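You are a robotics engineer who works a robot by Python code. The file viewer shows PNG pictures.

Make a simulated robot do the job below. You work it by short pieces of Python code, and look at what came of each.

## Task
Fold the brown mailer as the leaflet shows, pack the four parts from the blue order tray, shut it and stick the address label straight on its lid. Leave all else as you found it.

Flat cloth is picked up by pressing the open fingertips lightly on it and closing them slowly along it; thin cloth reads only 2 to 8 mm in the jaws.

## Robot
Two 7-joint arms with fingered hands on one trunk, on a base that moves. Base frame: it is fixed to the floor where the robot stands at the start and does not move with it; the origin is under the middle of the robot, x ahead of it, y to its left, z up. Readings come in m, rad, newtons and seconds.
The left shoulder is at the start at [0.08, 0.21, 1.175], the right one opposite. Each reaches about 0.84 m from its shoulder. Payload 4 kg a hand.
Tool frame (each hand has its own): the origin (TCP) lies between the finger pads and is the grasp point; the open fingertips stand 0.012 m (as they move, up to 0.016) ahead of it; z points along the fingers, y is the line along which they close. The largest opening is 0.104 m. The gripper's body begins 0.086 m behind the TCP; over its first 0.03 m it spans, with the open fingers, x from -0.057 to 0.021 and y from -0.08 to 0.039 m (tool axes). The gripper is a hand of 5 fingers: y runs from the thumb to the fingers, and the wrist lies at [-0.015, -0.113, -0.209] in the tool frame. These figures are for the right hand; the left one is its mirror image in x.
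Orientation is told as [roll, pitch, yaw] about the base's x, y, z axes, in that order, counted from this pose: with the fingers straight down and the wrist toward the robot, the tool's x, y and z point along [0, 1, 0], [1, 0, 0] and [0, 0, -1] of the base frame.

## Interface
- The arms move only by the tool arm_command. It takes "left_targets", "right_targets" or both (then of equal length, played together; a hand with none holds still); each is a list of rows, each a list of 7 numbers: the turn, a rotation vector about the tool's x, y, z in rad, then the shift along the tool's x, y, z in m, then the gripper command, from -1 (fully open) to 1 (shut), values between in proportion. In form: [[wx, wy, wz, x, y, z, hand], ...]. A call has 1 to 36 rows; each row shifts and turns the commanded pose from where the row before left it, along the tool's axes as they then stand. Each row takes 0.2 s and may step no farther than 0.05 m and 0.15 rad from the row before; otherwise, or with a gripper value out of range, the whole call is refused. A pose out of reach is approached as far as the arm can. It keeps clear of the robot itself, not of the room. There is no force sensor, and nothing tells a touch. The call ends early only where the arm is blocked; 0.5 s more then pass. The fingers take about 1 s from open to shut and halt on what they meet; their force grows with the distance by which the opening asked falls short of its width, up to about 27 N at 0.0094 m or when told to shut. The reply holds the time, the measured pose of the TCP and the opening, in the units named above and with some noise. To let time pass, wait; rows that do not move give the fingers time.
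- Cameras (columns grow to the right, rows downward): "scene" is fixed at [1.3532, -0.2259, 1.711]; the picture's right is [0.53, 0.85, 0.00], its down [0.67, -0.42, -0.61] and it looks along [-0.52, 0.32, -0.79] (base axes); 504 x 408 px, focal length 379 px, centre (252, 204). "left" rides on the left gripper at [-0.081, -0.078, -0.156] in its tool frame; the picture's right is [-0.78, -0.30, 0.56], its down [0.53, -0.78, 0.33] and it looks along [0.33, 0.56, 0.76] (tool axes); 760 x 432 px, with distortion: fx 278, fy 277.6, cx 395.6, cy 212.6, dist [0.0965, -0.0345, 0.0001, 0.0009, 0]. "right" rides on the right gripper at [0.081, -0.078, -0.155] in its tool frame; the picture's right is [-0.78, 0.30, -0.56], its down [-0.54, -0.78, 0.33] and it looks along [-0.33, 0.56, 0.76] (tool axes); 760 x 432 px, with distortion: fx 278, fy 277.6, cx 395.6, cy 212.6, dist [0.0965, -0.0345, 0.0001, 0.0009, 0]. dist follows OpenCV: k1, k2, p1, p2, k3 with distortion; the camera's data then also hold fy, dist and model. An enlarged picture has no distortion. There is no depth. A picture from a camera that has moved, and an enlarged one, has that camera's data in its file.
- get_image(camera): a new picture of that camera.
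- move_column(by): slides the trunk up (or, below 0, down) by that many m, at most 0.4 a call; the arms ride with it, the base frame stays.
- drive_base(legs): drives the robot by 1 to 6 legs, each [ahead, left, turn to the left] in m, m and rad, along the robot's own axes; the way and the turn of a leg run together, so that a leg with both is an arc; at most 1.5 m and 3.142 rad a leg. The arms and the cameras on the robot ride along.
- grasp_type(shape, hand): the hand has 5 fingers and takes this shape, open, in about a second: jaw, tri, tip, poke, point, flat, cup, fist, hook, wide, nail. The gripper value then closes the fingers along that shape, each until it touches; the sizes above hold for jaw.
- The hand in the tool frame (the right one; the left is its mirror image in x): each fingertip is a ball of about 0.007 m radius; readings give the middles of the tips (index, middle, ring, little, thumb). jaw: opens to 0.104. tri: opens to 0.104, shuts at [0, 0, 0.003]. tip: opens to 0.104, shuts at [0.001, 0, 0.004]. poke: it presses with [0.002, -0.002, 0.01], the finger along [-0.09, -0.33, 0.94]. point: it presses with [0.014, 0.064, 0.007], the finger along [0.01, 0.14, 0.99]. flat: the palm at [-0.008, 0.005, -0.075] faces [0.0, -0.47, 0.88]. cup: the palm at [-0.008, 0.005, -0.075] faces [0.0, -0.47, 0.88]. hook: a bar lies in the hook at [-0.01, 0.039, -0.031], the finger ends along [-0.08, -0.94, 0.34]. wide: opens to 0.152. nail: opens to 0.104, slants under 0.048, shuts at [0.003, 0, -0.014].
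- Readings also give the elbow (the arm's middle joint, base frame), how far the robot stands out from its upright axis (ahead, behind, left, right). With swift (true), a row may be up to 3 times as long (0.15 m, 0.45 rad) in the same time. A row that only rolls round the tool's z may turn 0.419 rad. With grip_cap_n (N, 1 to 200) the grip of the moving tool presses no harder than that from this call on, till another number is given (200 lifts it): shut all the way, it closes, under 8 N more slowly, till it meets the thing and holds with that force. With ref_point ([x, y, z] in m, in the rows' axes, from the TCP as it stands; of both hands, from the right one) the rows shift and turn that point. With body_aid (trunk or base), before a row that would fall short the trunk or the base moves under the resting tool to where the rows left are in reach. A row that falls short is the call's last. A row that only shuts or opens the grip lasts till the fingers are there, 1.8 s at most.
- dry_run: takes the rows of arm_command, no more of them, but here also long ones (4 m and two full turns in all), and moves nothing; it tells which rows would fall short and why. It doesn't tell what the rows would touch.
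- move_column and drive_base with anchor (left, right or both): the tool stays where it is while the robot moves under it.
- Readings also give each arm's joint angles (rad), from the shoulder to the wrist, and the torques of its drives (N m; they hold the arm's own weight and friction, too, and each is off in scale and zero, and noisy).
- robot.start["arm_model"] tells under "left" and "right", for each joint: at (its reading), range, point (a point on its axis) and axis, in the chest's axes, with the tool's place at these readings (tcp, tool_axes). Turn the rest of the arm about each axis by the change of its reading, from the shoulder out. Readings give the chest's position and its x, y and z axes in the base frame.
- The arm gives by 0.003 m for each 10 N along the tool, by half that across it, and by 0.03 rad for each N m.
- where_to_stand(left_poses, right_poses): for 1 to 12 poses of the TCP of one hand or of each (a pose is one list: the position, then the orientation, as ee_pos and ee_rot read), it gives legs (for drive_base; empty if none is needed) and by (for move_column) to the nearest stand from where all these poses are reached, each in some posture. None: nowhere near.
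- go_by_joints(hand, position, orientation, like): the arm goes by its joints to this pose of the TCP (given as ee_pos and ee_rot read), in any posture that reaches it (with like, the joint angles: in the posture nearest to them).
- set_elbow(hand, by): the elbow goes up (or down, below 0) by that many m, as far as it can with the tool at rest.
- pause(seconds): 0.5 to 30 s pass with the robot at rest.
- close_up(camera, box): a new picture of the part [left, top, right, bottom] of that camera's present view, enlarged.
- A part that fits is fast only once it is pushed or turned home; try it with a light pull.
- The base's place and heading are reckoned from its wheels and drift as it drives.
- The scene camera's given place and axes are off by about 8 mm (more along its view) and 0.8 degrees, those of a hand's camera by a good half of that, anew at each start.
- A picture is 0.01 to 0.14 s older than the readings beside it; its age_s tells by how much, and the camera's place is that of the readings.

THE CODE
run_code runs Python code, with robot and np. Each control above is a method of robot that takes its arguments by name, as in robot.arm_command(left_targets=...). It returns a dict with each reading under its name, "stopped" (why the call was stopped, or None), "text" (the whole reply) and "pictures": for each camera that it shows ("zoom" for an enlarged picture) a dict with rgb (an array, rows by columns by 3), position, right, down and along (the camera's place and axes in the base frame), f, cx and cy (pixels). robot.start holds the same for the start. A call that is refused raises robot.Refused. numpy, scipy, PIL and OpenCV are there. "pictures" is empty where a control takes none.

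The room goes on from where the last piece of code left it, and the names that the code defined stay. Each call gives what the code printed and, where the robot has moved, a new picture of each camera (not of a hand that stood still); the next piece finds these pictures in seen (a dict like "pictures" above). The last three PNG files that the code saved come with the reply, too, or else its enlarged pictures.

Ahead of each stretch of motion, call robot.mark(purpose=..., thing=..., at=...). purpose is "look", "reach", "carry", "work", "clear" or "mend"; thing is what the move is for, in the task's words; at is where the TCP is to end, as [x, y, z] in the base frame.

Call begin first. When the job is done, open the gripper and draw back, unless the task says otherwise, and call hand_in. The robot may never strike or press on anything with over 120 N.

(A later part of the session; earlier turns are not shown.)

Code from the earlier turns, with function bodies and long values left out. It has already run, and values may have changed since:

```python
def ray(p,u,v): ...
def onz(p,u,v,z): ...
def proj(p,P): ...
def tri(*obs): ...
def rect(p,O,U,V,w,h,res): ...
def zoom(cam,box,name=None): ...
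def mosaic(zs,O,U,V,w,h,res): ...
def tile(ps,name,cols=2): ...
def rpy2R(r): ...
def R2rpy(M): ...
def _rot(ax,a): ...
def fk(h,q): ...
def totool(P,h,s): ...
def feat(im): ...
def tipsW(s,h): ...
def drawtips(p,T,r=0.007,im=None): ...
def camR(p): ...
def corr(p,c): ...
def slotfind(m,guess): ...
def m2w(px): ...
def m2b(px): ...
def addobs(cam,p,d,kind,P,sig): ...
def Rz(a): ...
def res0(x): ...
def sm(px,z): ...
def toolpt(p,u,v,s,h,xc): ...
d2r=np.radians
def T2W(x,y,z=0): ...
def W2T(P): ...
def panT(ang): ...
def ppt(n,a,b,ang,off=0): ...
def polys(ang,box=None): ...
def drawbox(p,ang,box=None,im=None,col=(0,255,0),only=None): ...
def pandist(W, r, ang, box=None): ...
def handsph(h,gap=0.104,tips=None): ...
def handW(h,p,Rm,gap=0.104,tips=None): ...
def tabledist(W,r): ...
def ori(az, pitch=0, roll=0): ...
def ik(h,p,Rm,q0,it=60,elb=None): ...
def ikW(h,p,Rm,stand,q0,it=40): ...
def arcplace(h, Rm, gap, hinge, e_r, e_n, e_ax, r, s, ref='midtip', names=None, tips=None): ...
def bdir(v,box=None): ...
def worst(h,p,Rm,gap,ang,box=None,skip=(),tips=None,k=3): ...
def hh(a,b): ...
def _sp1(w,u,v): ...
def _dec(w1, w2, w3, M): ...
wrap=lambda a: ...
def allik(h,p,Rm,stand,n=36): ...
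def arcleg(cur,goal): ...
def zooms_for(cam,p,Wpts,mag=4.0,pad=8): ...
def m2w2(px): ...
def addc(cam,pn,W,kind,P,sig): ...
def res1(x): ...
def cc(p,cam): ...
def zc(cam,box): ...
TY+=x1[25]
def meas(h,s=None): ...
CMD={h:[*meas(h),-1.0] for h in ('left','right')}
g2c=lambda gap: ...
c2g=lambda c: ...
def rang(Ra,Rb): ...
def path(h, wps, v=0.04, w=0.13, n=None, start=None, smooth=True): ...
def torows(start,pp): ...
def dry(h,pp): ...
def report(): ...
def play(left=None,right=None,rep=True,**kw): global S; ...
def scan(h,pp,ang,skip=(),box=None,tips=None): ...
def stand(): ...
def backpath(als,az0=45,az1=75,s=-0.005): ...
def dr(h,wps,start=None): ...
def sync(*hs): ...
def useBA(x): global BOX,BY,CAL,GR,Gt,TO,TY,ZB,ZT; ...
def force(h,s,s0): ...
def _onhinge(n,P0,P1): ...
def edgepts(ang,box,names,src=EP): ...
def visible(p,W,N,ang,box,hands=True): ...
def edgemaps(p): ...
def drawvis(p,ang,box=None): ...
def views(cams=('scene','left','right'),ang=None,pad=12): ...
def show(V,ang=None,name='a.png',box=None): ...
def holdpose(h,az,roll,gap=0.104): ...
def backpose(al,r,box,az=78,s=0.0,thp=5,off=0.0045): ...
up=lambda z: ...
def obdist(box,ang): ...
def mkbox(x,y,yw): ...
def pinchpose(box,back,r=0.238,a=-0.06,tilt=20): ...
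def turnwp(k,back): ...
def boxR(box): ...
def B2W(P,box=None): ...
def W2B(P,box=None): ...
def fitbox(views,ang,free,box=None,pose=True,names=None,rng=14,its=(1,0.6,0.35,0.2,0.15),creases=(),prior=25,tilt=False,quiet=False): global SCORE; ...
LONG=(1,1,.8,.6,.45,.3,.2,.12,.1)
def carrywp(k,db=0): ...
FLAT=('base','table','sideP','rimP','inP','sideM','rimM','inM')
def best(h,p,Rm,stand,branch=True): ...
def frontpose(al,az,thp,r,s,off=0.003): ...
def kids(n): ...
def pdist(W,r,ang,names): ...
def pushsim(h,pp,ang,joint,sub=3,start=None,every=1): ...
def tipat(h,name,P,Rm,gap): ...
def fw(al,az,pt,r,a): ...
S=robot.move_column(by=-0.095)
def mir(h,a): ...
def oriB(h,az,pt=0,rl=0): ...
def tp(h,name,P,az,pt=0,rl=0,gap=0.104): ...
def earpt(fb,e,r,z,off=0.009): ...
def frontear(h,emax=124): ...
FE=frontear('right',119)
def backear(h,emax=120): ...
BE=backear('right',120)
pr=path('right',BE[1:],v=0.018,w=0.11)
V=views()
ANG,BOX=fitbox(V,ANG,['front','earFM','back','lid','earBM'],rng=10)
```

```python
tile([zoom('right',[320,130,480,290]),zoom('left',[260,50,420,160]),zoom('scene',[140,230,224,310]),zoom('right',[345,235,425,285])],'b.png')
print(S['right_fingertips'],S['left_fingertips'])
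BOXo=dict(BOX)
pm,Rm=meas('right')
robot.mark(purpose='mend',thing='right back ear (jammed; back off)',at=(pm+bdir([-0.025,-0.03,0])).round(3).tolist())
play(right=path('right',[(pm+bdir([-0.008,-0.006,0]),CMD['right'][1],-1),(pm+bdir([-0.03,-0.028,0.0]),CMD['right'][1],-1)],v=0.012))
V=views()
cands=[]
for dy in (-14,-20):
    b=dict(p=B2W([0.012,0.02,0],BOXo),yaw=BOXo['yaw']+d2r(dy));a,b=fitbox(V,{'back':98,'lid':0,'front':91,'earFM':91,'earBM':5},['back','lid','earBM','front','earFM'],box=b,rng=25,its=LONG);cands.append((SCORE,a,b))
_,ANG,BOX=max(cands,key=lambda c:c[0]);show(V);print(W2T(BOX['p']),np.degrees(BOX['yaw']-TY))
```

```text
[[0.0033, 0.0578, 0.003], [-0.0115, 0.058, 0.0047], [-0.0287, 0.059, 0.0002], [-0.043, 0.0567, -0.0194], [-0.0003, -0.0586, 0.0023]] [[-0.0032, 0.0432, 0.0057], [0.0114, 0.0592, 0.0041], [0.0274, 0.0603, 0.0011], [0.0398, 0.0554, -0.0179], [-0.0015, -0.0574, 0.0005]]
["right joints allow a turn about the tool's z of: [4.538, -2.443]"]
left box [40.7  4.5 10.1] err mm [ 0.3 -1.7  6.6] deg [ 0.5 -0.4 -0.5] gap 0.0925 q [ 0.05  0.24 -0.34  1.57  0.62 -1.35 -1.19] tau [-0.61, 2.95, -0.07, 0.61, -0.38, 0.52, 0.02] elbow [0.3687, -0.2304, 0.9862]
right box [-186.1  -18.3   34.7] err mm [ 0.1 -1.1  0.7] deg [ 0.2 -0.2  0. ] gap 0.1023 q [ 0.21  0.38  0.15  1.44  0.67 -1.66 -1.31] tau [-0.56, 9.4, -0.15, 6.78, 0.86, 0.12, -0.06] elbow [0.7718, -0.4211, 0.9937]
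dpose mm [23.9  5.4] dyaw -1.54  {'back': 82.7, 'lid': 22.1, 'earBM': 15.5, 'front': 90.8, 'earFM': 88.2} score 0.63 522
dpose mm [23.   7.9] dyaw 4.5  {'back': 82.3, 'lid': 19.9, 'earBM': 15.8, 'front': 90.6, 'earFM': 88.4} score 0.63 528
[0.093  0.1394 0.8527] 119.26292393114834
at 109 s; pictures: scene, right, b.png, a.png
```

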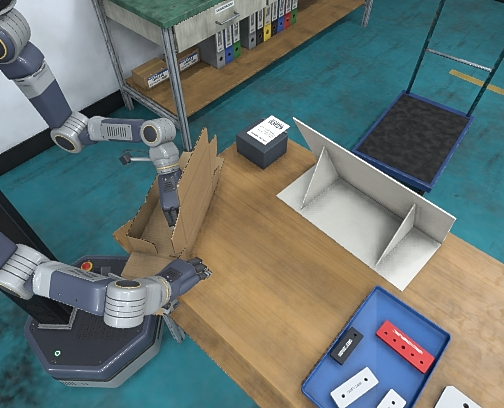

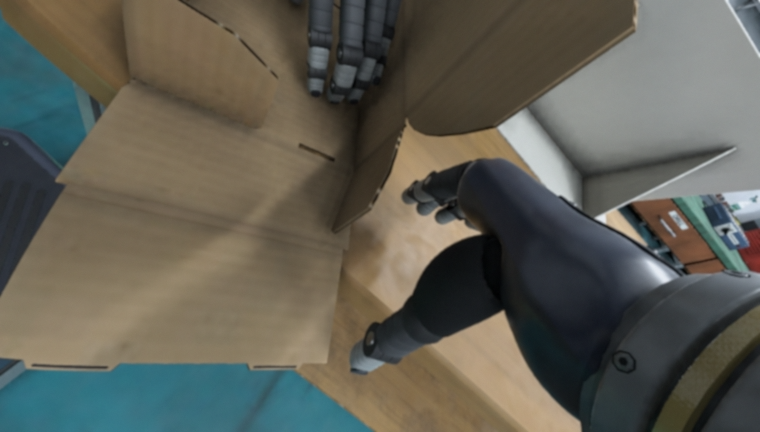

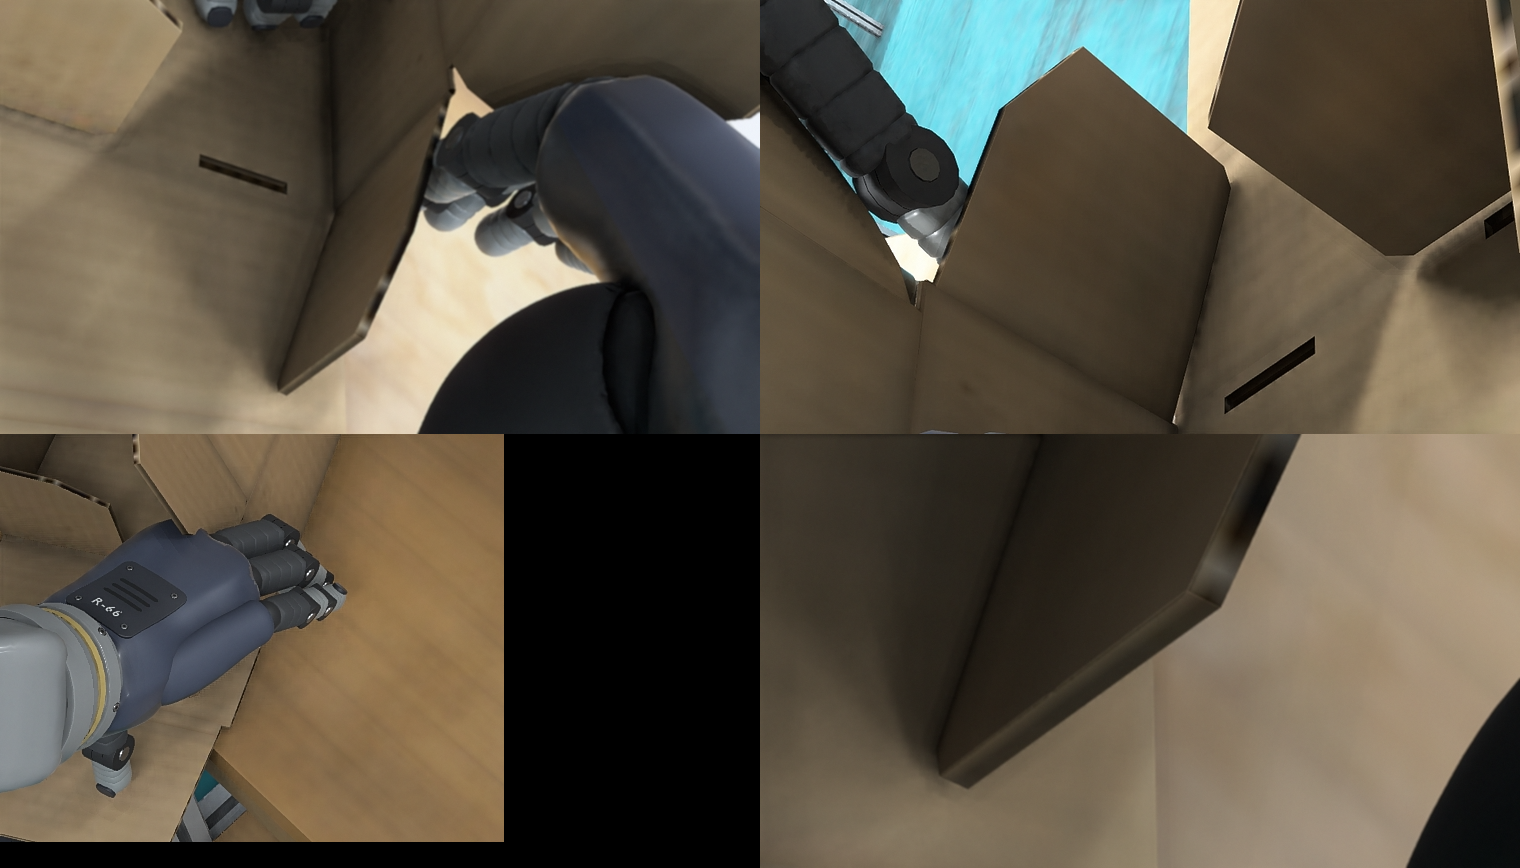

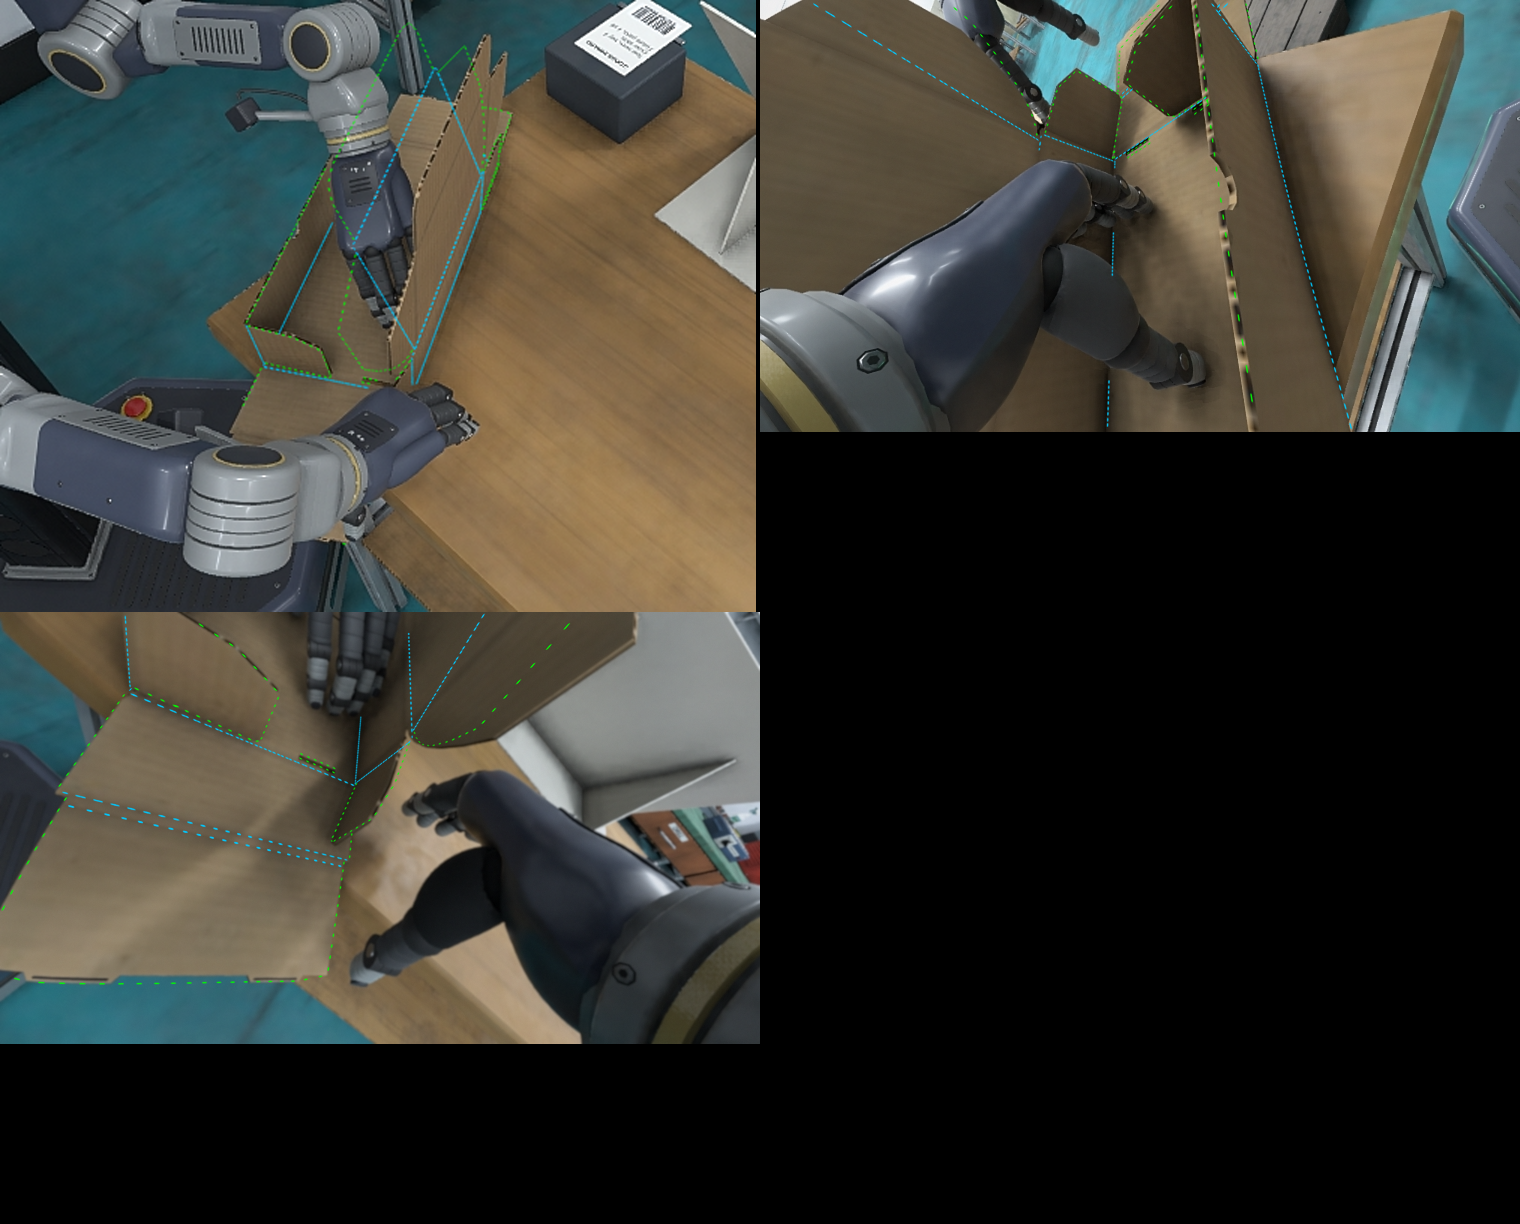

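```python
cands=[]
for l in (-6,0):
    a,b=fitbox(V,{**ANG,'lid':l,'tuck':0},['back','lid','earBM','front','earFM','dustM'],rng=10);cands.append((SCORE,a,b))
_,ANG,BOX=max(cands,key=lambda c:c[0]);BY=np.degrees(BOX['yaw']);sync('right')
print(W2B(tipsW(S,'left')),W2B(tipsW(S,'right')))
print(worst('left',*meas('left'),0.1,{**ANG,'earBM':122},skip=FLAT,tips=S['left_fingertips'],k=5))
def backear(h,emax=120,z=0.028): return [tp(h,'idxtip',earpt('B',e,r,z,off),az,pt) for e,r,az,off,pt in [(-10,0.06,-10,0.009,6),(10,0.06,-12,0.010,5),(35,0.06,-18,0.010,4),(60,0.057,-28,0.010,3),(90,0.056,-33,0.009,3),(emax,0.057,-33,0.014,3)]]
BE=backear('right',119);pushsim('right',[tuple(CMD['right'])]+BE[1:],ANG,'earBM',sub=6)
print(hh((*meas('left'),0.1,S['left_fingertips']),BE[-1][:2]),dr('right',BE[1:]));show(V)
```

```text
dpose mm [-0.  -0.2] dyaw -0.04  {'back': 83.7, 'lid': -6.9, 'earBM': 14.8, 'front': 90.6, 'earFM': 88.3, 'dustM': 6.8} score 0.64 563
dpose mm [-0.6 -0.2] dyaw -0.08  {'back': 82.5, 'lid': 0.5, 'earBM': 15.5, 'front': 90.4, 'earFM': 88.9, 'dustM': 8.8} score 0.75 549
[[-0.0441 -0.0265  0.0063]
 [-0.0428 -0.0423  0.0088]
 [-0.0392 -0.0585  0.0153]
 [-0.0325 -0.0762  0.0413]
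 [ 0.0649  0.0086  0.0074]] [[-0.1491 -0.1071  0.0354]
 [-0.1514 -0.1244  0.0352]
 [-0.1559 -0.141   0.0398]
 [-0.164  -0.1533  0.0592]
 [-0.26   -0.0779  0.0275]]
[(-4.2, 'back', 'littip'), (8.4, 'lid', 'lit'), (20.3, 'earBM', 'mid'), (44.9, 'front', 'th'), (64.4, 'earFM', 'idx')]
0 ang 16 earBM idx d19 [-149 -147  -29] [(10.3, 'dustM', 'idx')]
1 ang 19 earBM idx d1 [-180 -126  -12] [(20.0, 'sideM', 'idxtip')]
2 ang 40 earBM idx d0 [-183 -122  -11] [(17.6, 'inM', 'thtip')]
3 ang 63 earBM idx d1 [-177 -111  -11] [(14.3, 'inM', 'thtip')]
4 ang 91 earBM idxtip d1 [-172  -95  -10] [(12.2, 'earFM', 'idx')]
5 ang 115 earBM mid d0 [-159 -114  -11] [(10.2, 'earFM', 'idx')]
(np.float64(37.8), 'idx', 'idxtip') every row is in reach
at 111 s; pictures: scene, a.png
```

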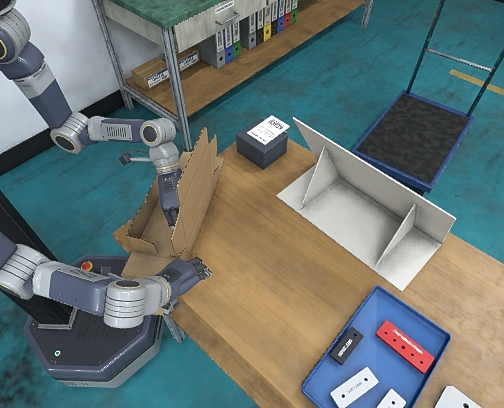

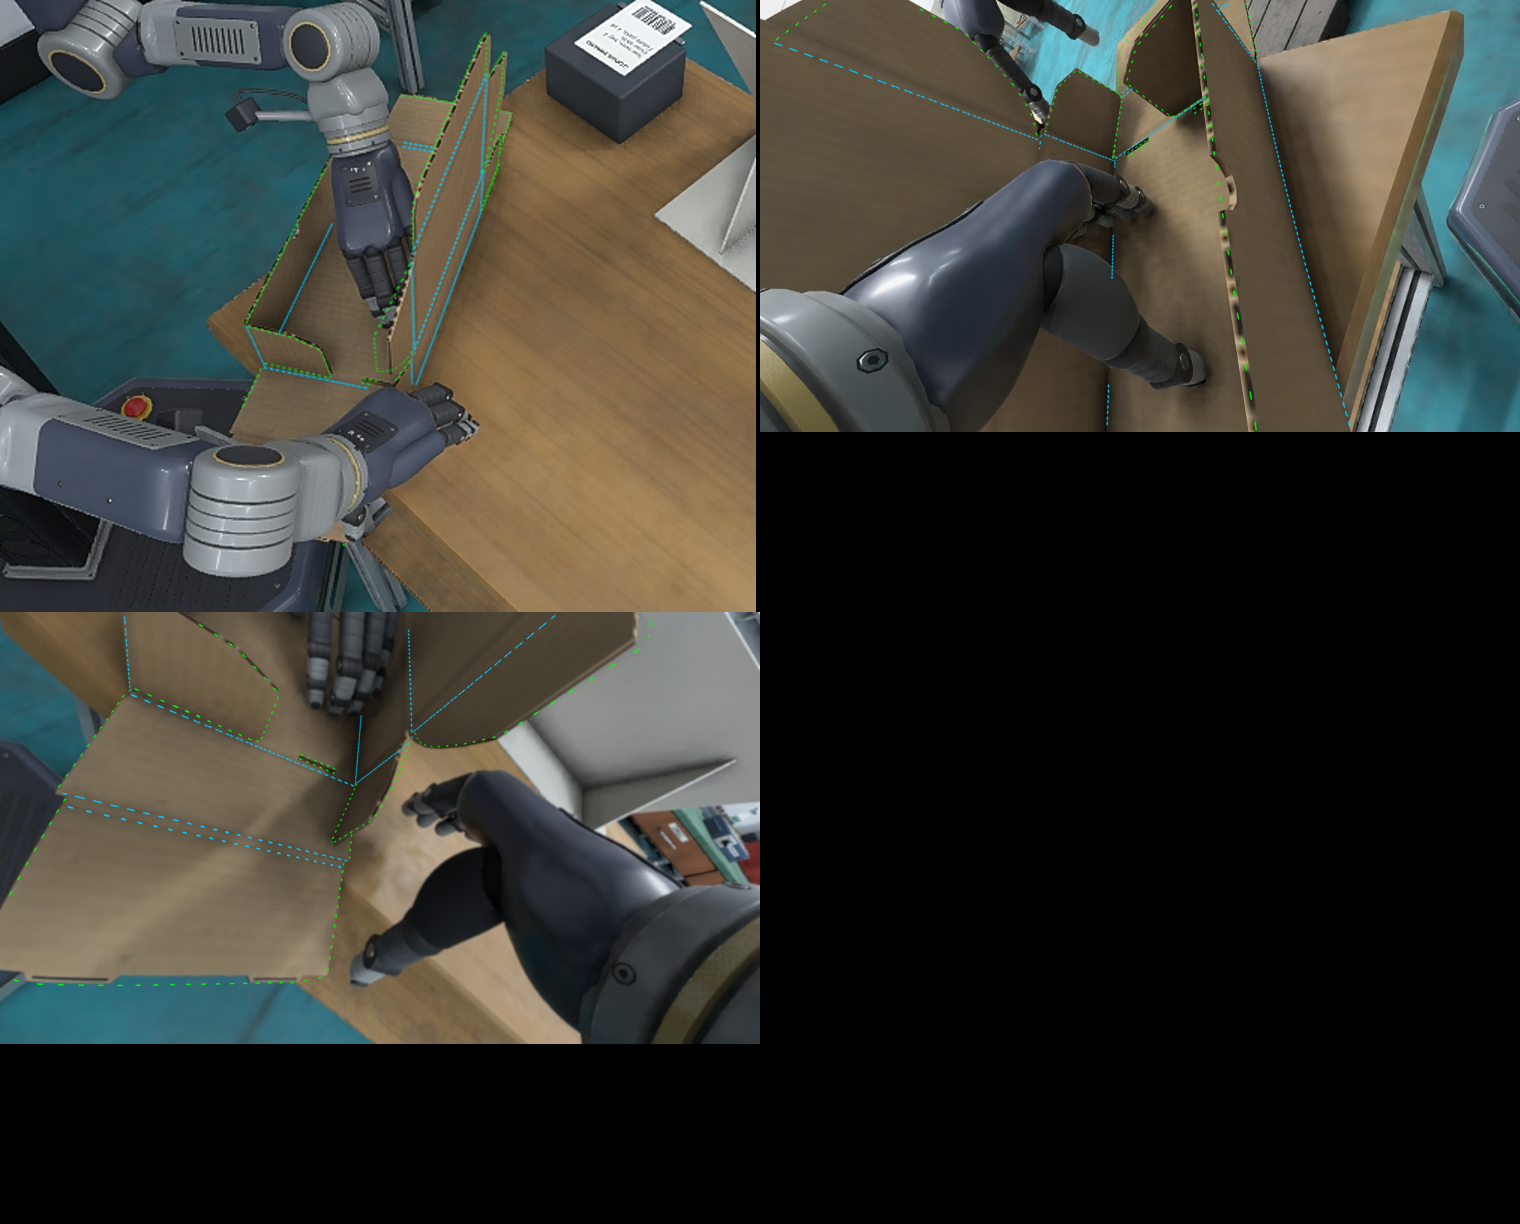

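```python
BE=backear('right',123)
pr=path('right',[BE[0],BE[1],BE[2]],v=0.018,w=0.11)
robot.mark(purpose='work',thing='right back ear of the mailer',at=BE[-1][0].round(3).tolist())
play(right=pr)
V=views();ANG.update(earBM=40,dustM=3);ANG,BOX=fitbox(V,ANG,['back','lid','earBM'],rng=10);show(V)
```

```text
["right joints allow a turn about the tool's z of: [2.618, -2.618]"]
left box [  7.3 -12.   10. ] err mm [-0.8 -0.4  6.5] deg [ 0.2 -0.6  0. ] gap 0.0923 q [ 0.05  0.24 -0.34  1.56  0.62 -1.35 -1.18] tau [-0.1, 2.65, -0.41, 0.82, -0.94, 0.25, -0.24] elbow [0.3687, -0.2304, 0.9862]
right box [-226.5  -36.2   26.9] err mm [-0.9 -0.3 -0.5] deg [ 0.3 -0.1 -0.1] gap 0.1012 q [ 0.25  0.19  0.17  1.65  0.69 -1.72 -1.33] tau [-0.87, 7.55, -0.55, 6.12, 1.0, -0.09, -0.07] elbow [0.7361, -0.4593, 0.9807]
dpose mm [0.4 0. ] dyaw -0.04  {'back': 90.1, 'lid': -8.4, 'earBM': 31.2} score 0.65 580
at 115 s; pictures: scene, right, a.png
```

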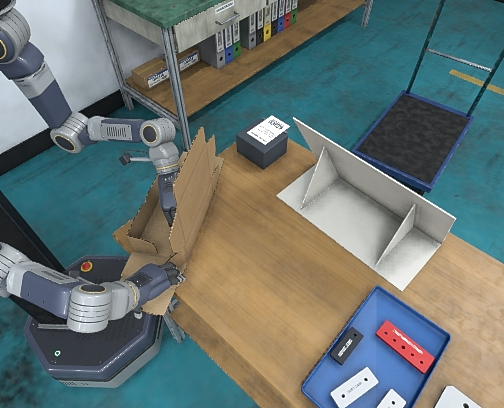

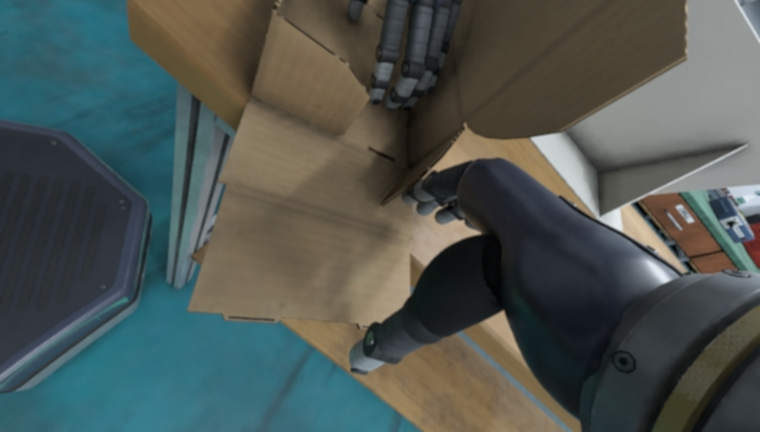

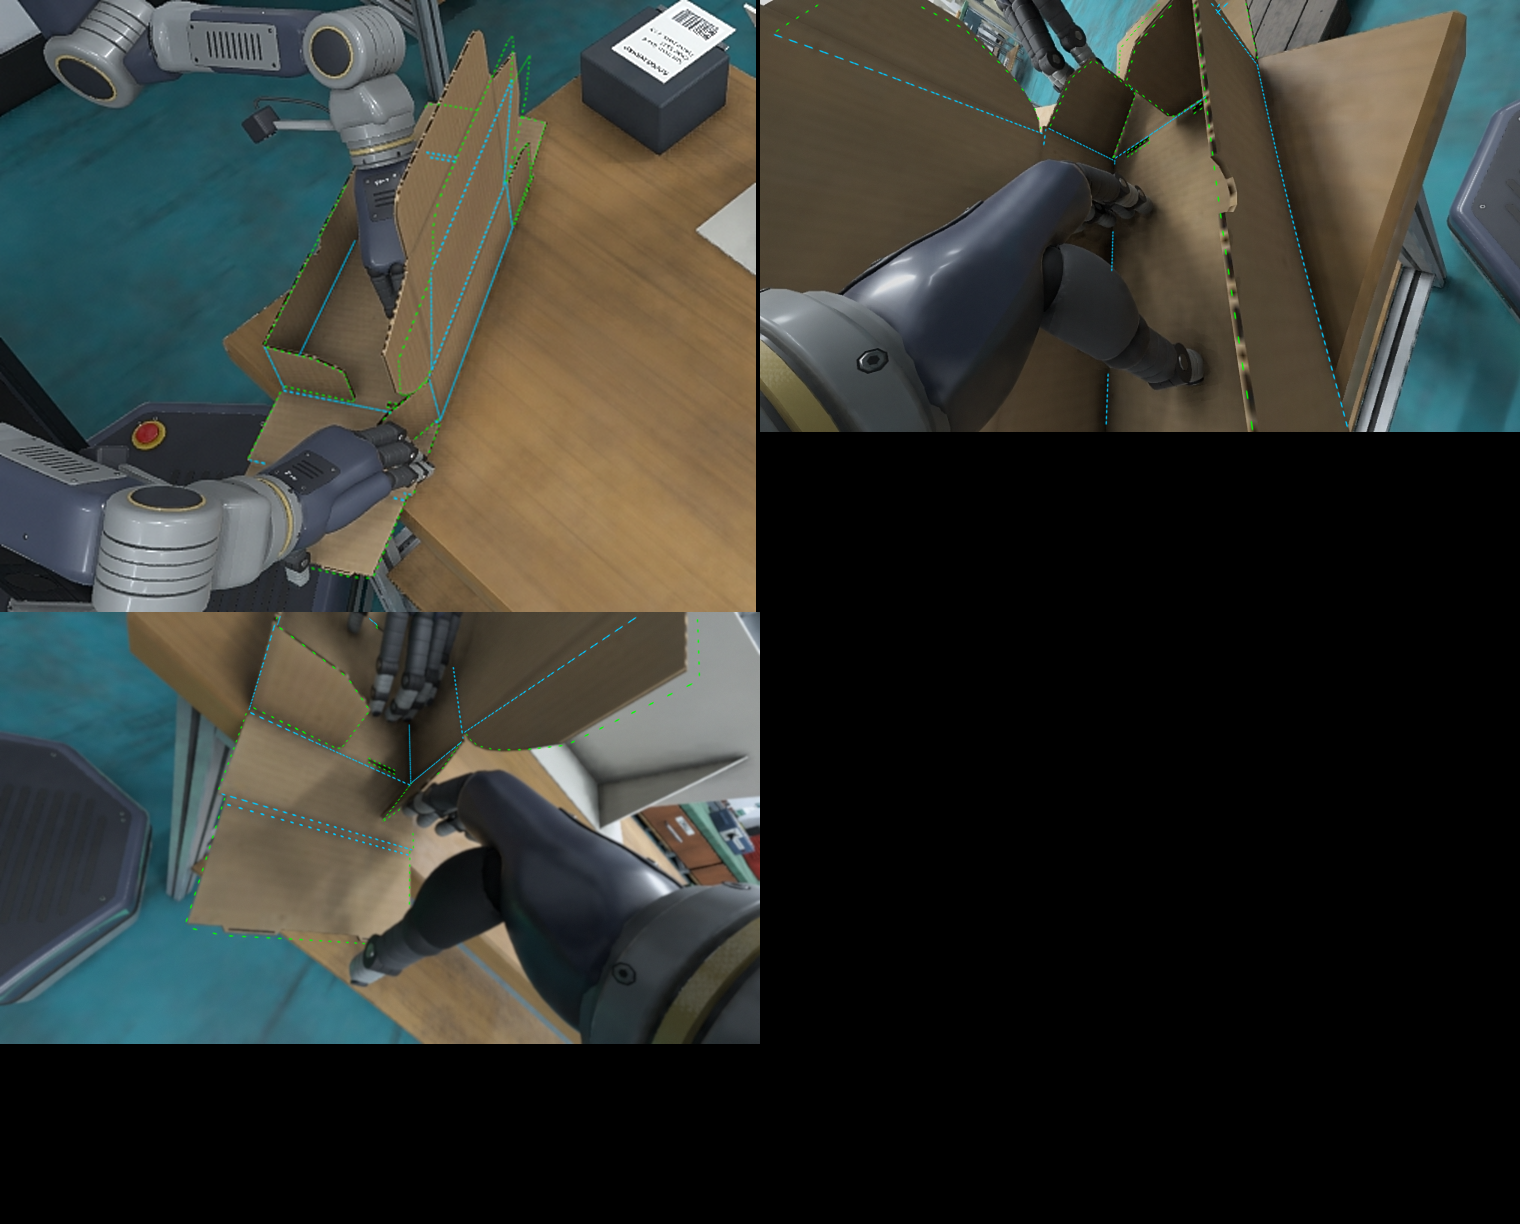

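```python
def lag(h): return np.linalg.norm(meas(h)[0]-CMD[h][0])
play(right=path('right',[BE[3]],v=0.014,w=0.1),rep=False);print(lag('right'))
V=views();a,b=fitbox(V,{**ANG,'earBM':60,'lid':0,'back':88},['back','lid','earBM'],rng=10)
if lag('right')<0.003 and a['earBM']>50:
    play(right=path('right',BE[4:],v=0.018,w=0.11))
    V=views();ANG,BOX=fitbox(V,{**a,'earBM':119,'back':85},['back','lid','earBM'],rng=12)
show(V)
```

```text
["right joints allow a turn about the tool's z of: [2.269, -3.142]"]
0.00048016471914088545
dpose mm [0.9 0. ] dyaw 0.03  {'back': 87.0, 'lid': 2.7, 'earBM': 54.9} score 0.81 535
["right joints allow a turn about the tool's z of: [2.094, -3.491]"]
left box [  6.8 -12.1  10.1] err mm [-1.  -0.6  6.6] deg [ 0.1 -0.7  0. ] gap 0.0915 q [ 0.05  0.24 -0.34  1.56  0.62 -1.34 -1.18] tau [-0.39, 2.27, 0.0, 0.48, -1.03, 0.17, -0.22] elbow [0.3687, -0.2304, 0.9862]
right box [-145.9    9.3   27.1] err mm [ 0.6  1.4 -1.3] deg [ 0.   0.1 -0. ] gap 0.104 q [ 0.07 -0.07  0.    1.92  0.53 -1.38 -0.85] tau [-0.76, 4.26, -0.73, 7.23, 0.97, 0.65, -0.08] elbow [0.6879, -0.5241, 0.9828]
dpose mm [ 0.6 -0.1] dyaw 0.05  {'back': 87.5, 'lid': 2.1, 'earBM': 119.8} score 0.86 523
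at 123 s; pictures: scene, right, a.png
```

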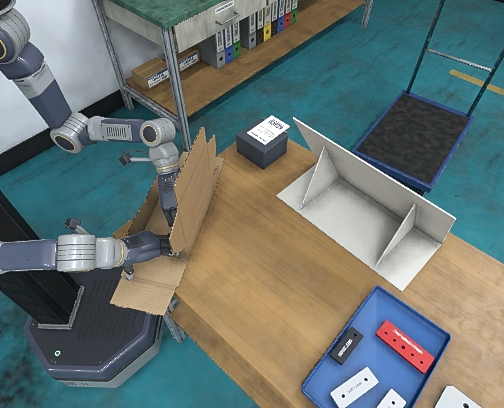

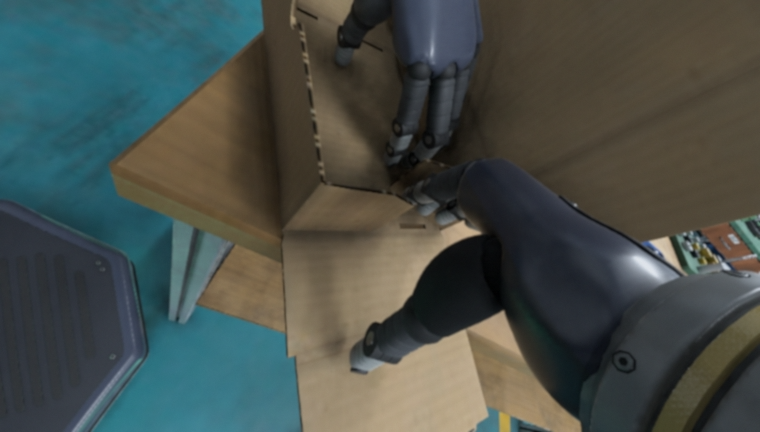

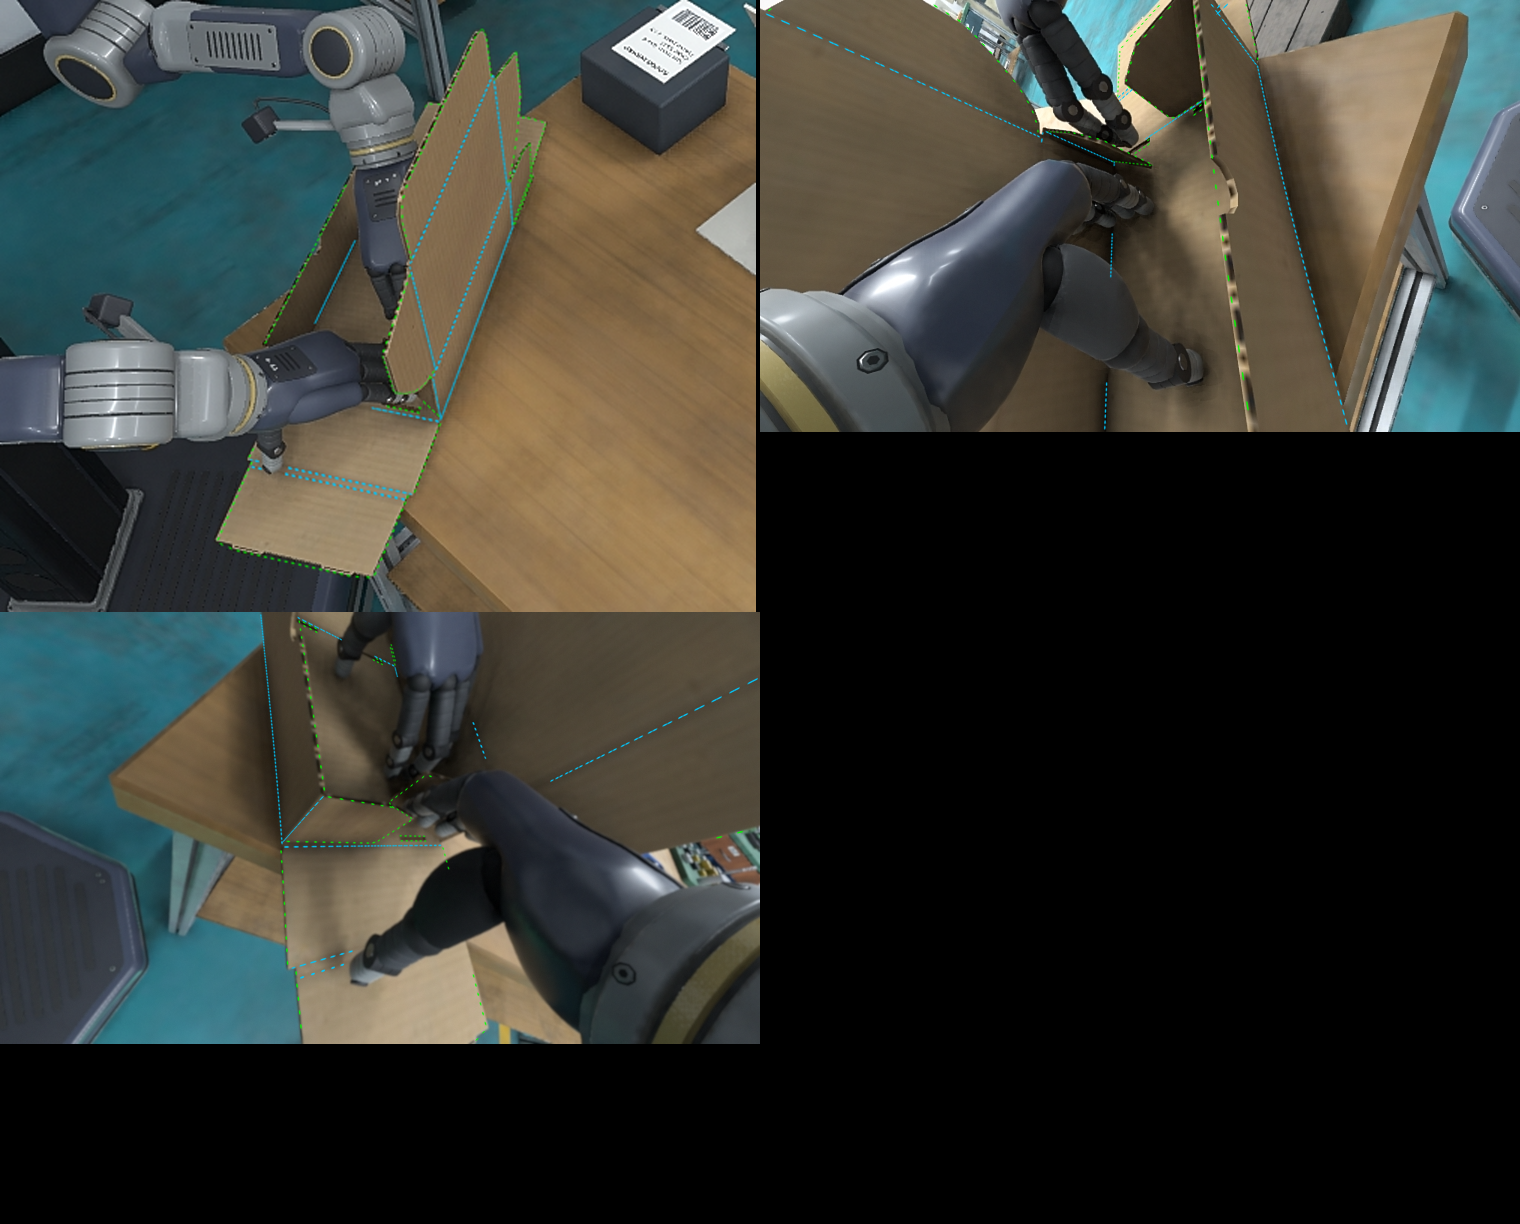

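```python
BY=np.degrees(BOX['yaw']);sync('right')
A1={**ANG,'earBM':92,'back':91,'dustM':0}
gH=0.07;RHr,hz=holdpose('right',BY-5,-9,gH);pHr=B2W([-0.043,-0.002,0.001+hz])
print(worst('right',pHr,RHr,gH,{**A1,'earFP':122,'earBP':122},skip=FLAT,k=4))
FEl=frontear('left',120)
pl=path('left',[(meas('left')[0]+bdir([0.002,0.012,0.02]),CMD['left'][1],-1,0.02),(B2W([0.04,0.02,0.098]),oriB('left',-25,0,-8),-1),(B2W([0.16,0.15,0.098]),oriB('left',-55,4),-1),(FEl[0][0]+bdir([0,0.008,0]),FEl[0][1],-1,0.03)])
pr=path('right',[(*tp('right','idxtip',[-0.14,-0.012,0.036],-30,3),0.02),(*tp('right','idxtip',[-0.135,-0.005,0.095],-20,2,-4,0.09),0.03),(pHr+up(0.085)+bdir([-0.015,0,0]),RHr,g2c(gH),0.025),(pHr+up(0.012),RHr,g2c(gH),0.03),(pHr-up(0.008),RHr,g2c(gH),0.008)])
scan('left',pl[2:],A1);scan('right',pr[2:-3],A1);n=max(len(pl),len(pr));print(len(pl),len(pr),min(hh((*pl[min(i,len(pl)-1)][:2],0.104),(*pr[min(i,len(pr)-1)][:2],c2g(pr[min(i,len(pr)-1)][2]))) for i in range(n)))
pushsim('left',FEl,A1,'earFP',sub=6);BEl=backear('left',122,0.028);pushsim('left',BEl,{**A1,'earFP':90},'earBP',sub=6)
trans=[(*tp('left','idxtip',[-0.15,0.02,0.034],0,6),0.025),tp('left','idxtip',[-0.212,-0.03,0.036],-6,6),tp('left','idxtip',[-0.208,-0.092,0.032],-10,6),BEl[0]]
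print(dr('left',pl+FEl[1:]+[t[:3] for t in trans]+BEl[1:]),dr('right',pr))
```

```text
[(17.1, 'earBM', 'th'), (19.5, 'earFM', 'th'), (20.6, 'back', 'lit'), (21.5, 'lid', 'lit')]
left 9 [((13.6, 'earFP', 'littip'), 8), ((14.5, 'earFP', 'ringtip'), 7), ((14.8, 'lid', 'littip'), 0)]
right 10 [((11.8, 'dustM', 'lit'), 3), ((12.1, 'dustM', 'lit'), 2), ((12.1, 'lid', 'lit'), 4)]
11 15 (np.float64(55.9), 'idx', 'idxtip')
0 ang 0 earFP littip d5 [175 127 -14] [(30.0, 'sideP', 'ringtip')]
1 ang 7 earFP littip d1 [180 127 -10] [(25.6, 'sideP', 'midtip')]
2 ang 35 earFP ring d1 [169 126 -11] [(22.0, 'sideP', 'midtip')]
3 ang 64 earFP mid d0 [157 123 -11] [(22.0, 'sideP', 'midtip')]
4 ang 94 earFP mid d1 [162 123 -11] [(10.7, 'inP', 'thtip')]
5 ang 121 earFP idxtip d0 [154 105  -9] [(10.7, 'inP', 'thtip')]
0 ang 0 earBP idx d6 [ 181 -135  -16] [(10.2, 'table', 'thtip')]
1 ang 12 earBP idx d1 [ 180 -127  -11] [(12.2, 'table', 'thtip')]
2 ang 35 earBP idx d1 [ 176 -118  -11] [(17.6, 'inP', 'thtip')]
3 ang 59 earBP idx d0 [ 173 -118  -10] [(14.3, 'inP', 'thtip')]
4 ang 91 earBP idxtip d1 [ 168 -104  -10] [(12.9, 'earFP', 'idx')]
5 ang 122 earBP mid d0 [ 152 -121  -10] [(9.2, 'back', 'littip')]
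every row is in reach every row is in reach
at 125 s; pictures: scene
```

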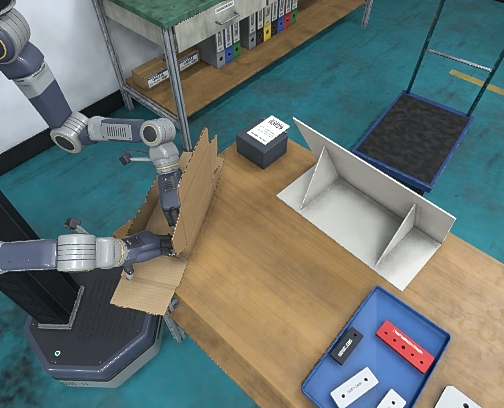

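```python
robot.mark(purpose='reach',thing='left front ear (right hand takes the hold)',at=pl[-1][0].round(3).tolist())
play(left=pl,right=pr)
V=views();ANG,BOX=fitbox(V,A1,['back','lid','earBM','earFM','front','earFP','earBP'],rng=10);show(V)
```

```text
["left joints allow a turn about the tool's z of: [0.698, 0.0]", "right joints allow a turn about the tool's z of: [4.189, -2.967]"]
left box [163.  166.1  27.7] err mm [-0.2  0.1 -0.1] deg [0.1 0.  0. ] gap 0.1029 q [ 0.5  -0.4   0.08  2.13  0.74 -1.47 -1.24] tau [-0.96, 0.72, -0.52, 5.66, 0.99, 0.63, 0.0] elbow [0.3442, -0.4197, 1.0112]
right box [-40.2  -2.9  12.3] err mm [ 2.8 -0.9  8.8] deg [-0.2 -0.6  0. ] gap 0.0713 q [-0.12  0.14 -0.14  1.67  0.51 -1.34 -1.08] tau [-0.27, 1.83, 0.11, 0.93, -1.09, -0.43, -0.15] elbow [0.7205, -0.4756, 0.9789]
dpose mm [ 0.1 -0.2] dyaw -0.43  {'back': 84.0, 'lid': 10.6, 'earBM': 90.8, 'earFM': 88.3, 'front': 90.3, 'earFP': -0.3, 'earBP': 2.9} score 0.72 658
at 130 s; pictures: scene, right, left, a.png
```

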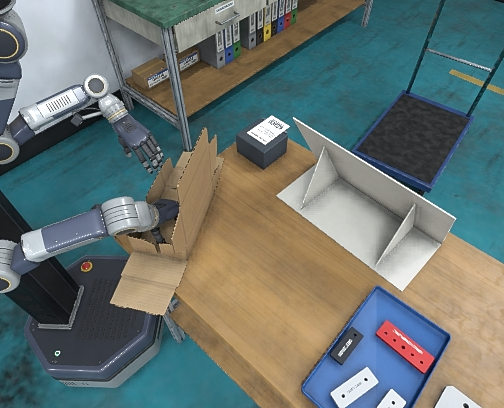

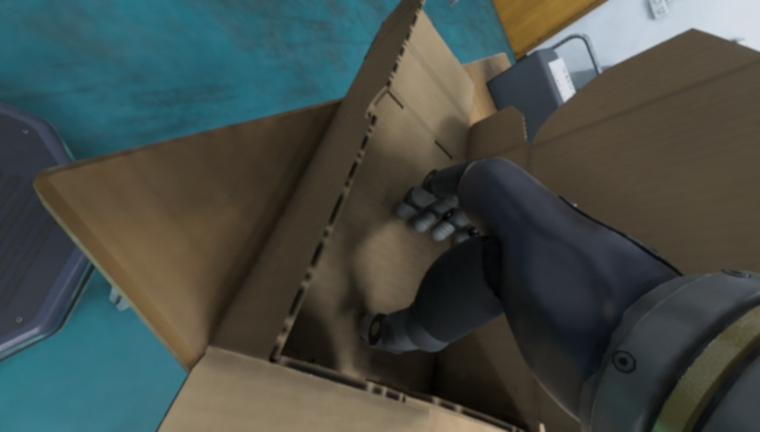

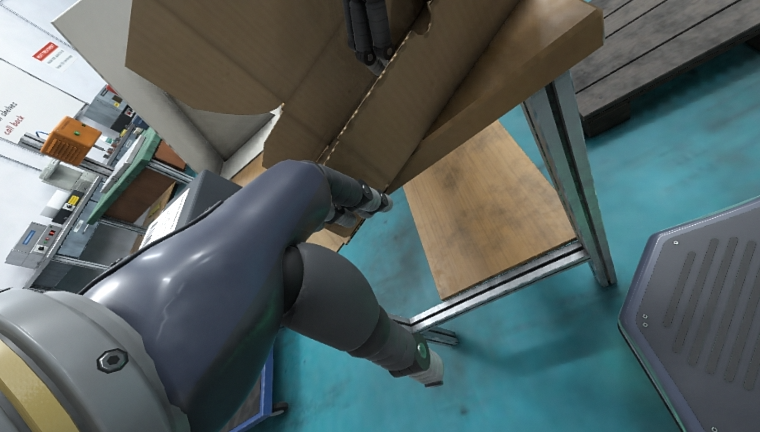

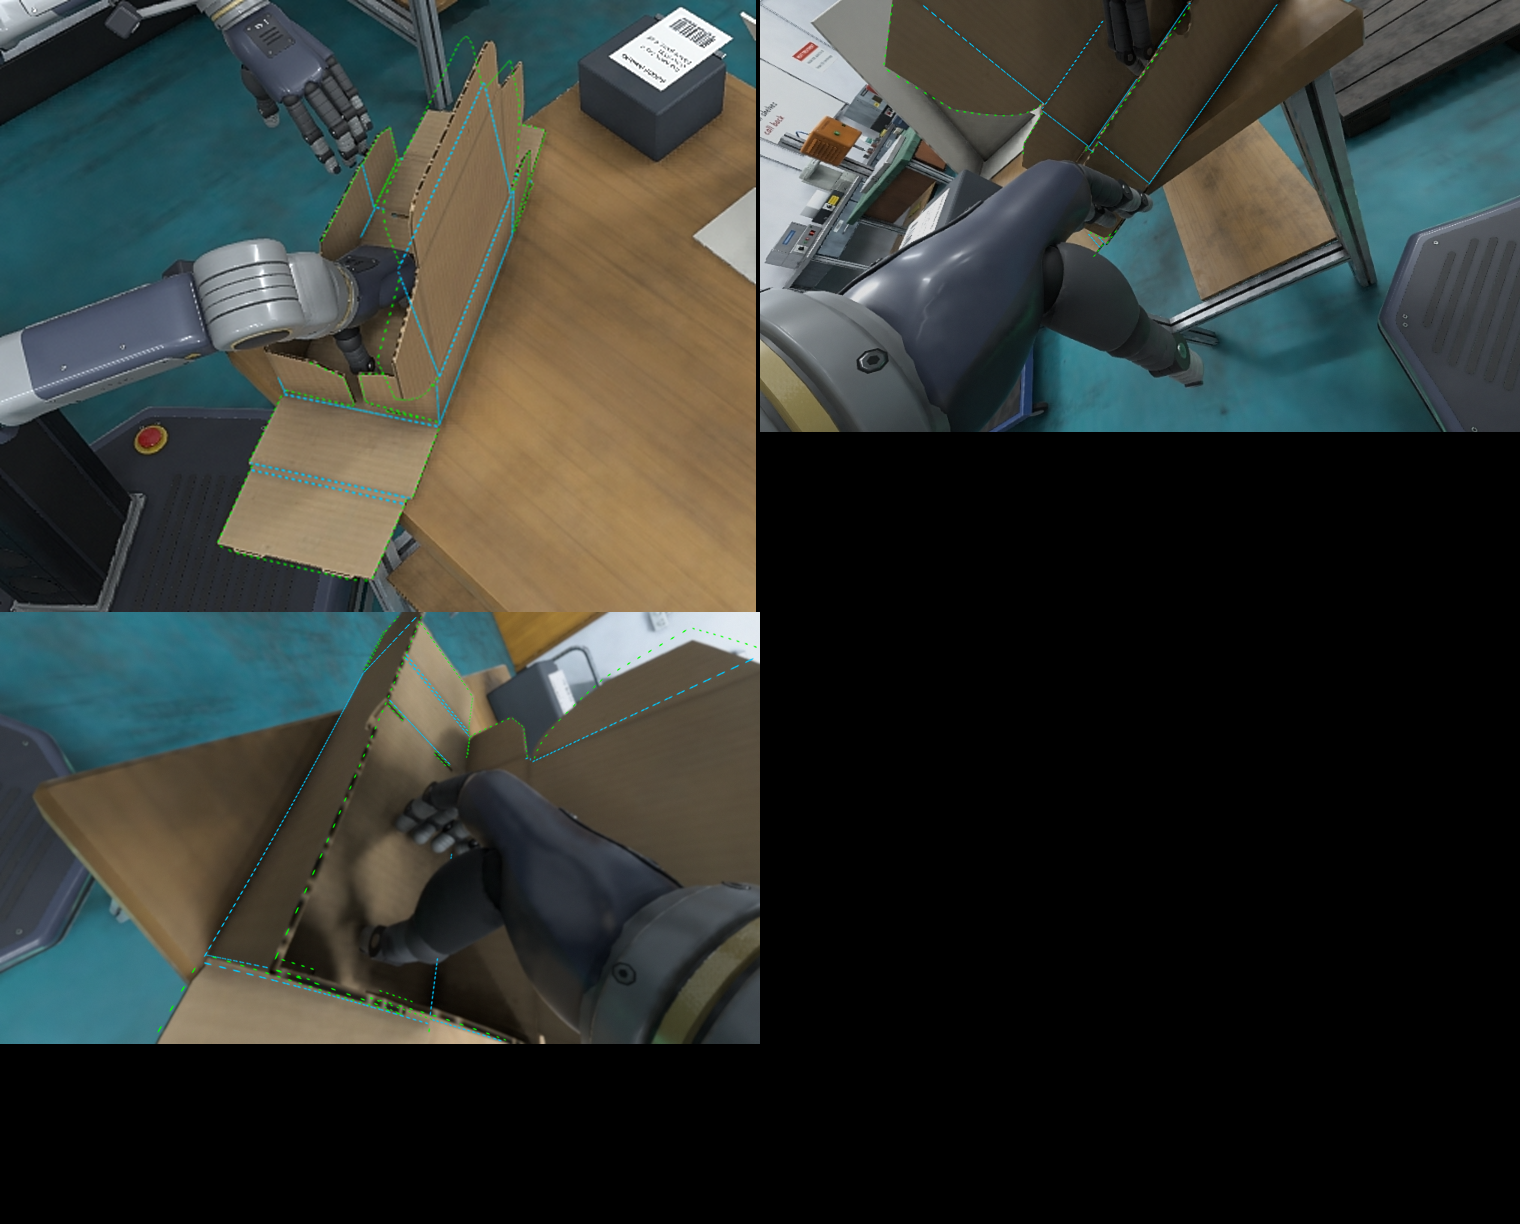

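```python
ANG,BOX=fitbox(V,{**ANG,'lid':2,'earBP':0,'earFP':0},['back','lid'],rng=7);BY=np.degrees(BOX['yaw']);sync('left')
FEl=frontear('left',120);BEl=backear('left',123,0.028)
robot.mark(purpose='work',thing='left front ear of the mailer',at=FEl[-1][0].round(3).tolist())
play(left=path('left',FEl[1:4],v=0.018,w=0.11),rep=False);print(lag('left'))
assert lag('left')<0.005
play(left=path('left',FEl[4:],v=0.018,w=0.11))
V=views();a,BOX=fitbox(V,{**ANG,'earFP':120},['front','earFP'],rng=10);show(V,a)
```

```text
dpose mm [0.2 0.3] dyaw 0.03  {'back': 86.6, 'lid': 0.6} score 0.82 683
["left joints allow a turn about the tool's z of: [2.443, -2.793]"]
0.002547521950983492
["left joints allow a turn about the tool's z of: [1.745, -5.411]"]
left box [158.6  17.5  27.9] err mm [ 2.  -2.   0.1] deg [-0.1 -0.1 -0.2] gap 0.103 q [ 0.26  0.56 -0.12  1.16  0.78 -2.01 -1.86] tau [-0.48, 10.21, 0.79, 5.12, 1.12, -0.01, 0.02] elbow [0.384, -0.1433, 1.0135]
right box [-40.7  -3.3  12.6] err mm [ 2.6 -1.   9.1] deg [-0.2 -0.6  0. ] gap 0.0731 q [-0.12  0.14 -0.14  1.67  0.51 -1.35 -1.08] tau [0.04, 1.24, -0.09, 0.75, -0.81, 0.06, -0.14] elbow [0.7205, -0.4756, 0.9789]
dpose mm [0.6 0.7] dyaw 0.06  {'front': 93.1, 'earFP': 117.8} score 0.82 727
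at 133 s; pictures: scene, left, a.png
```

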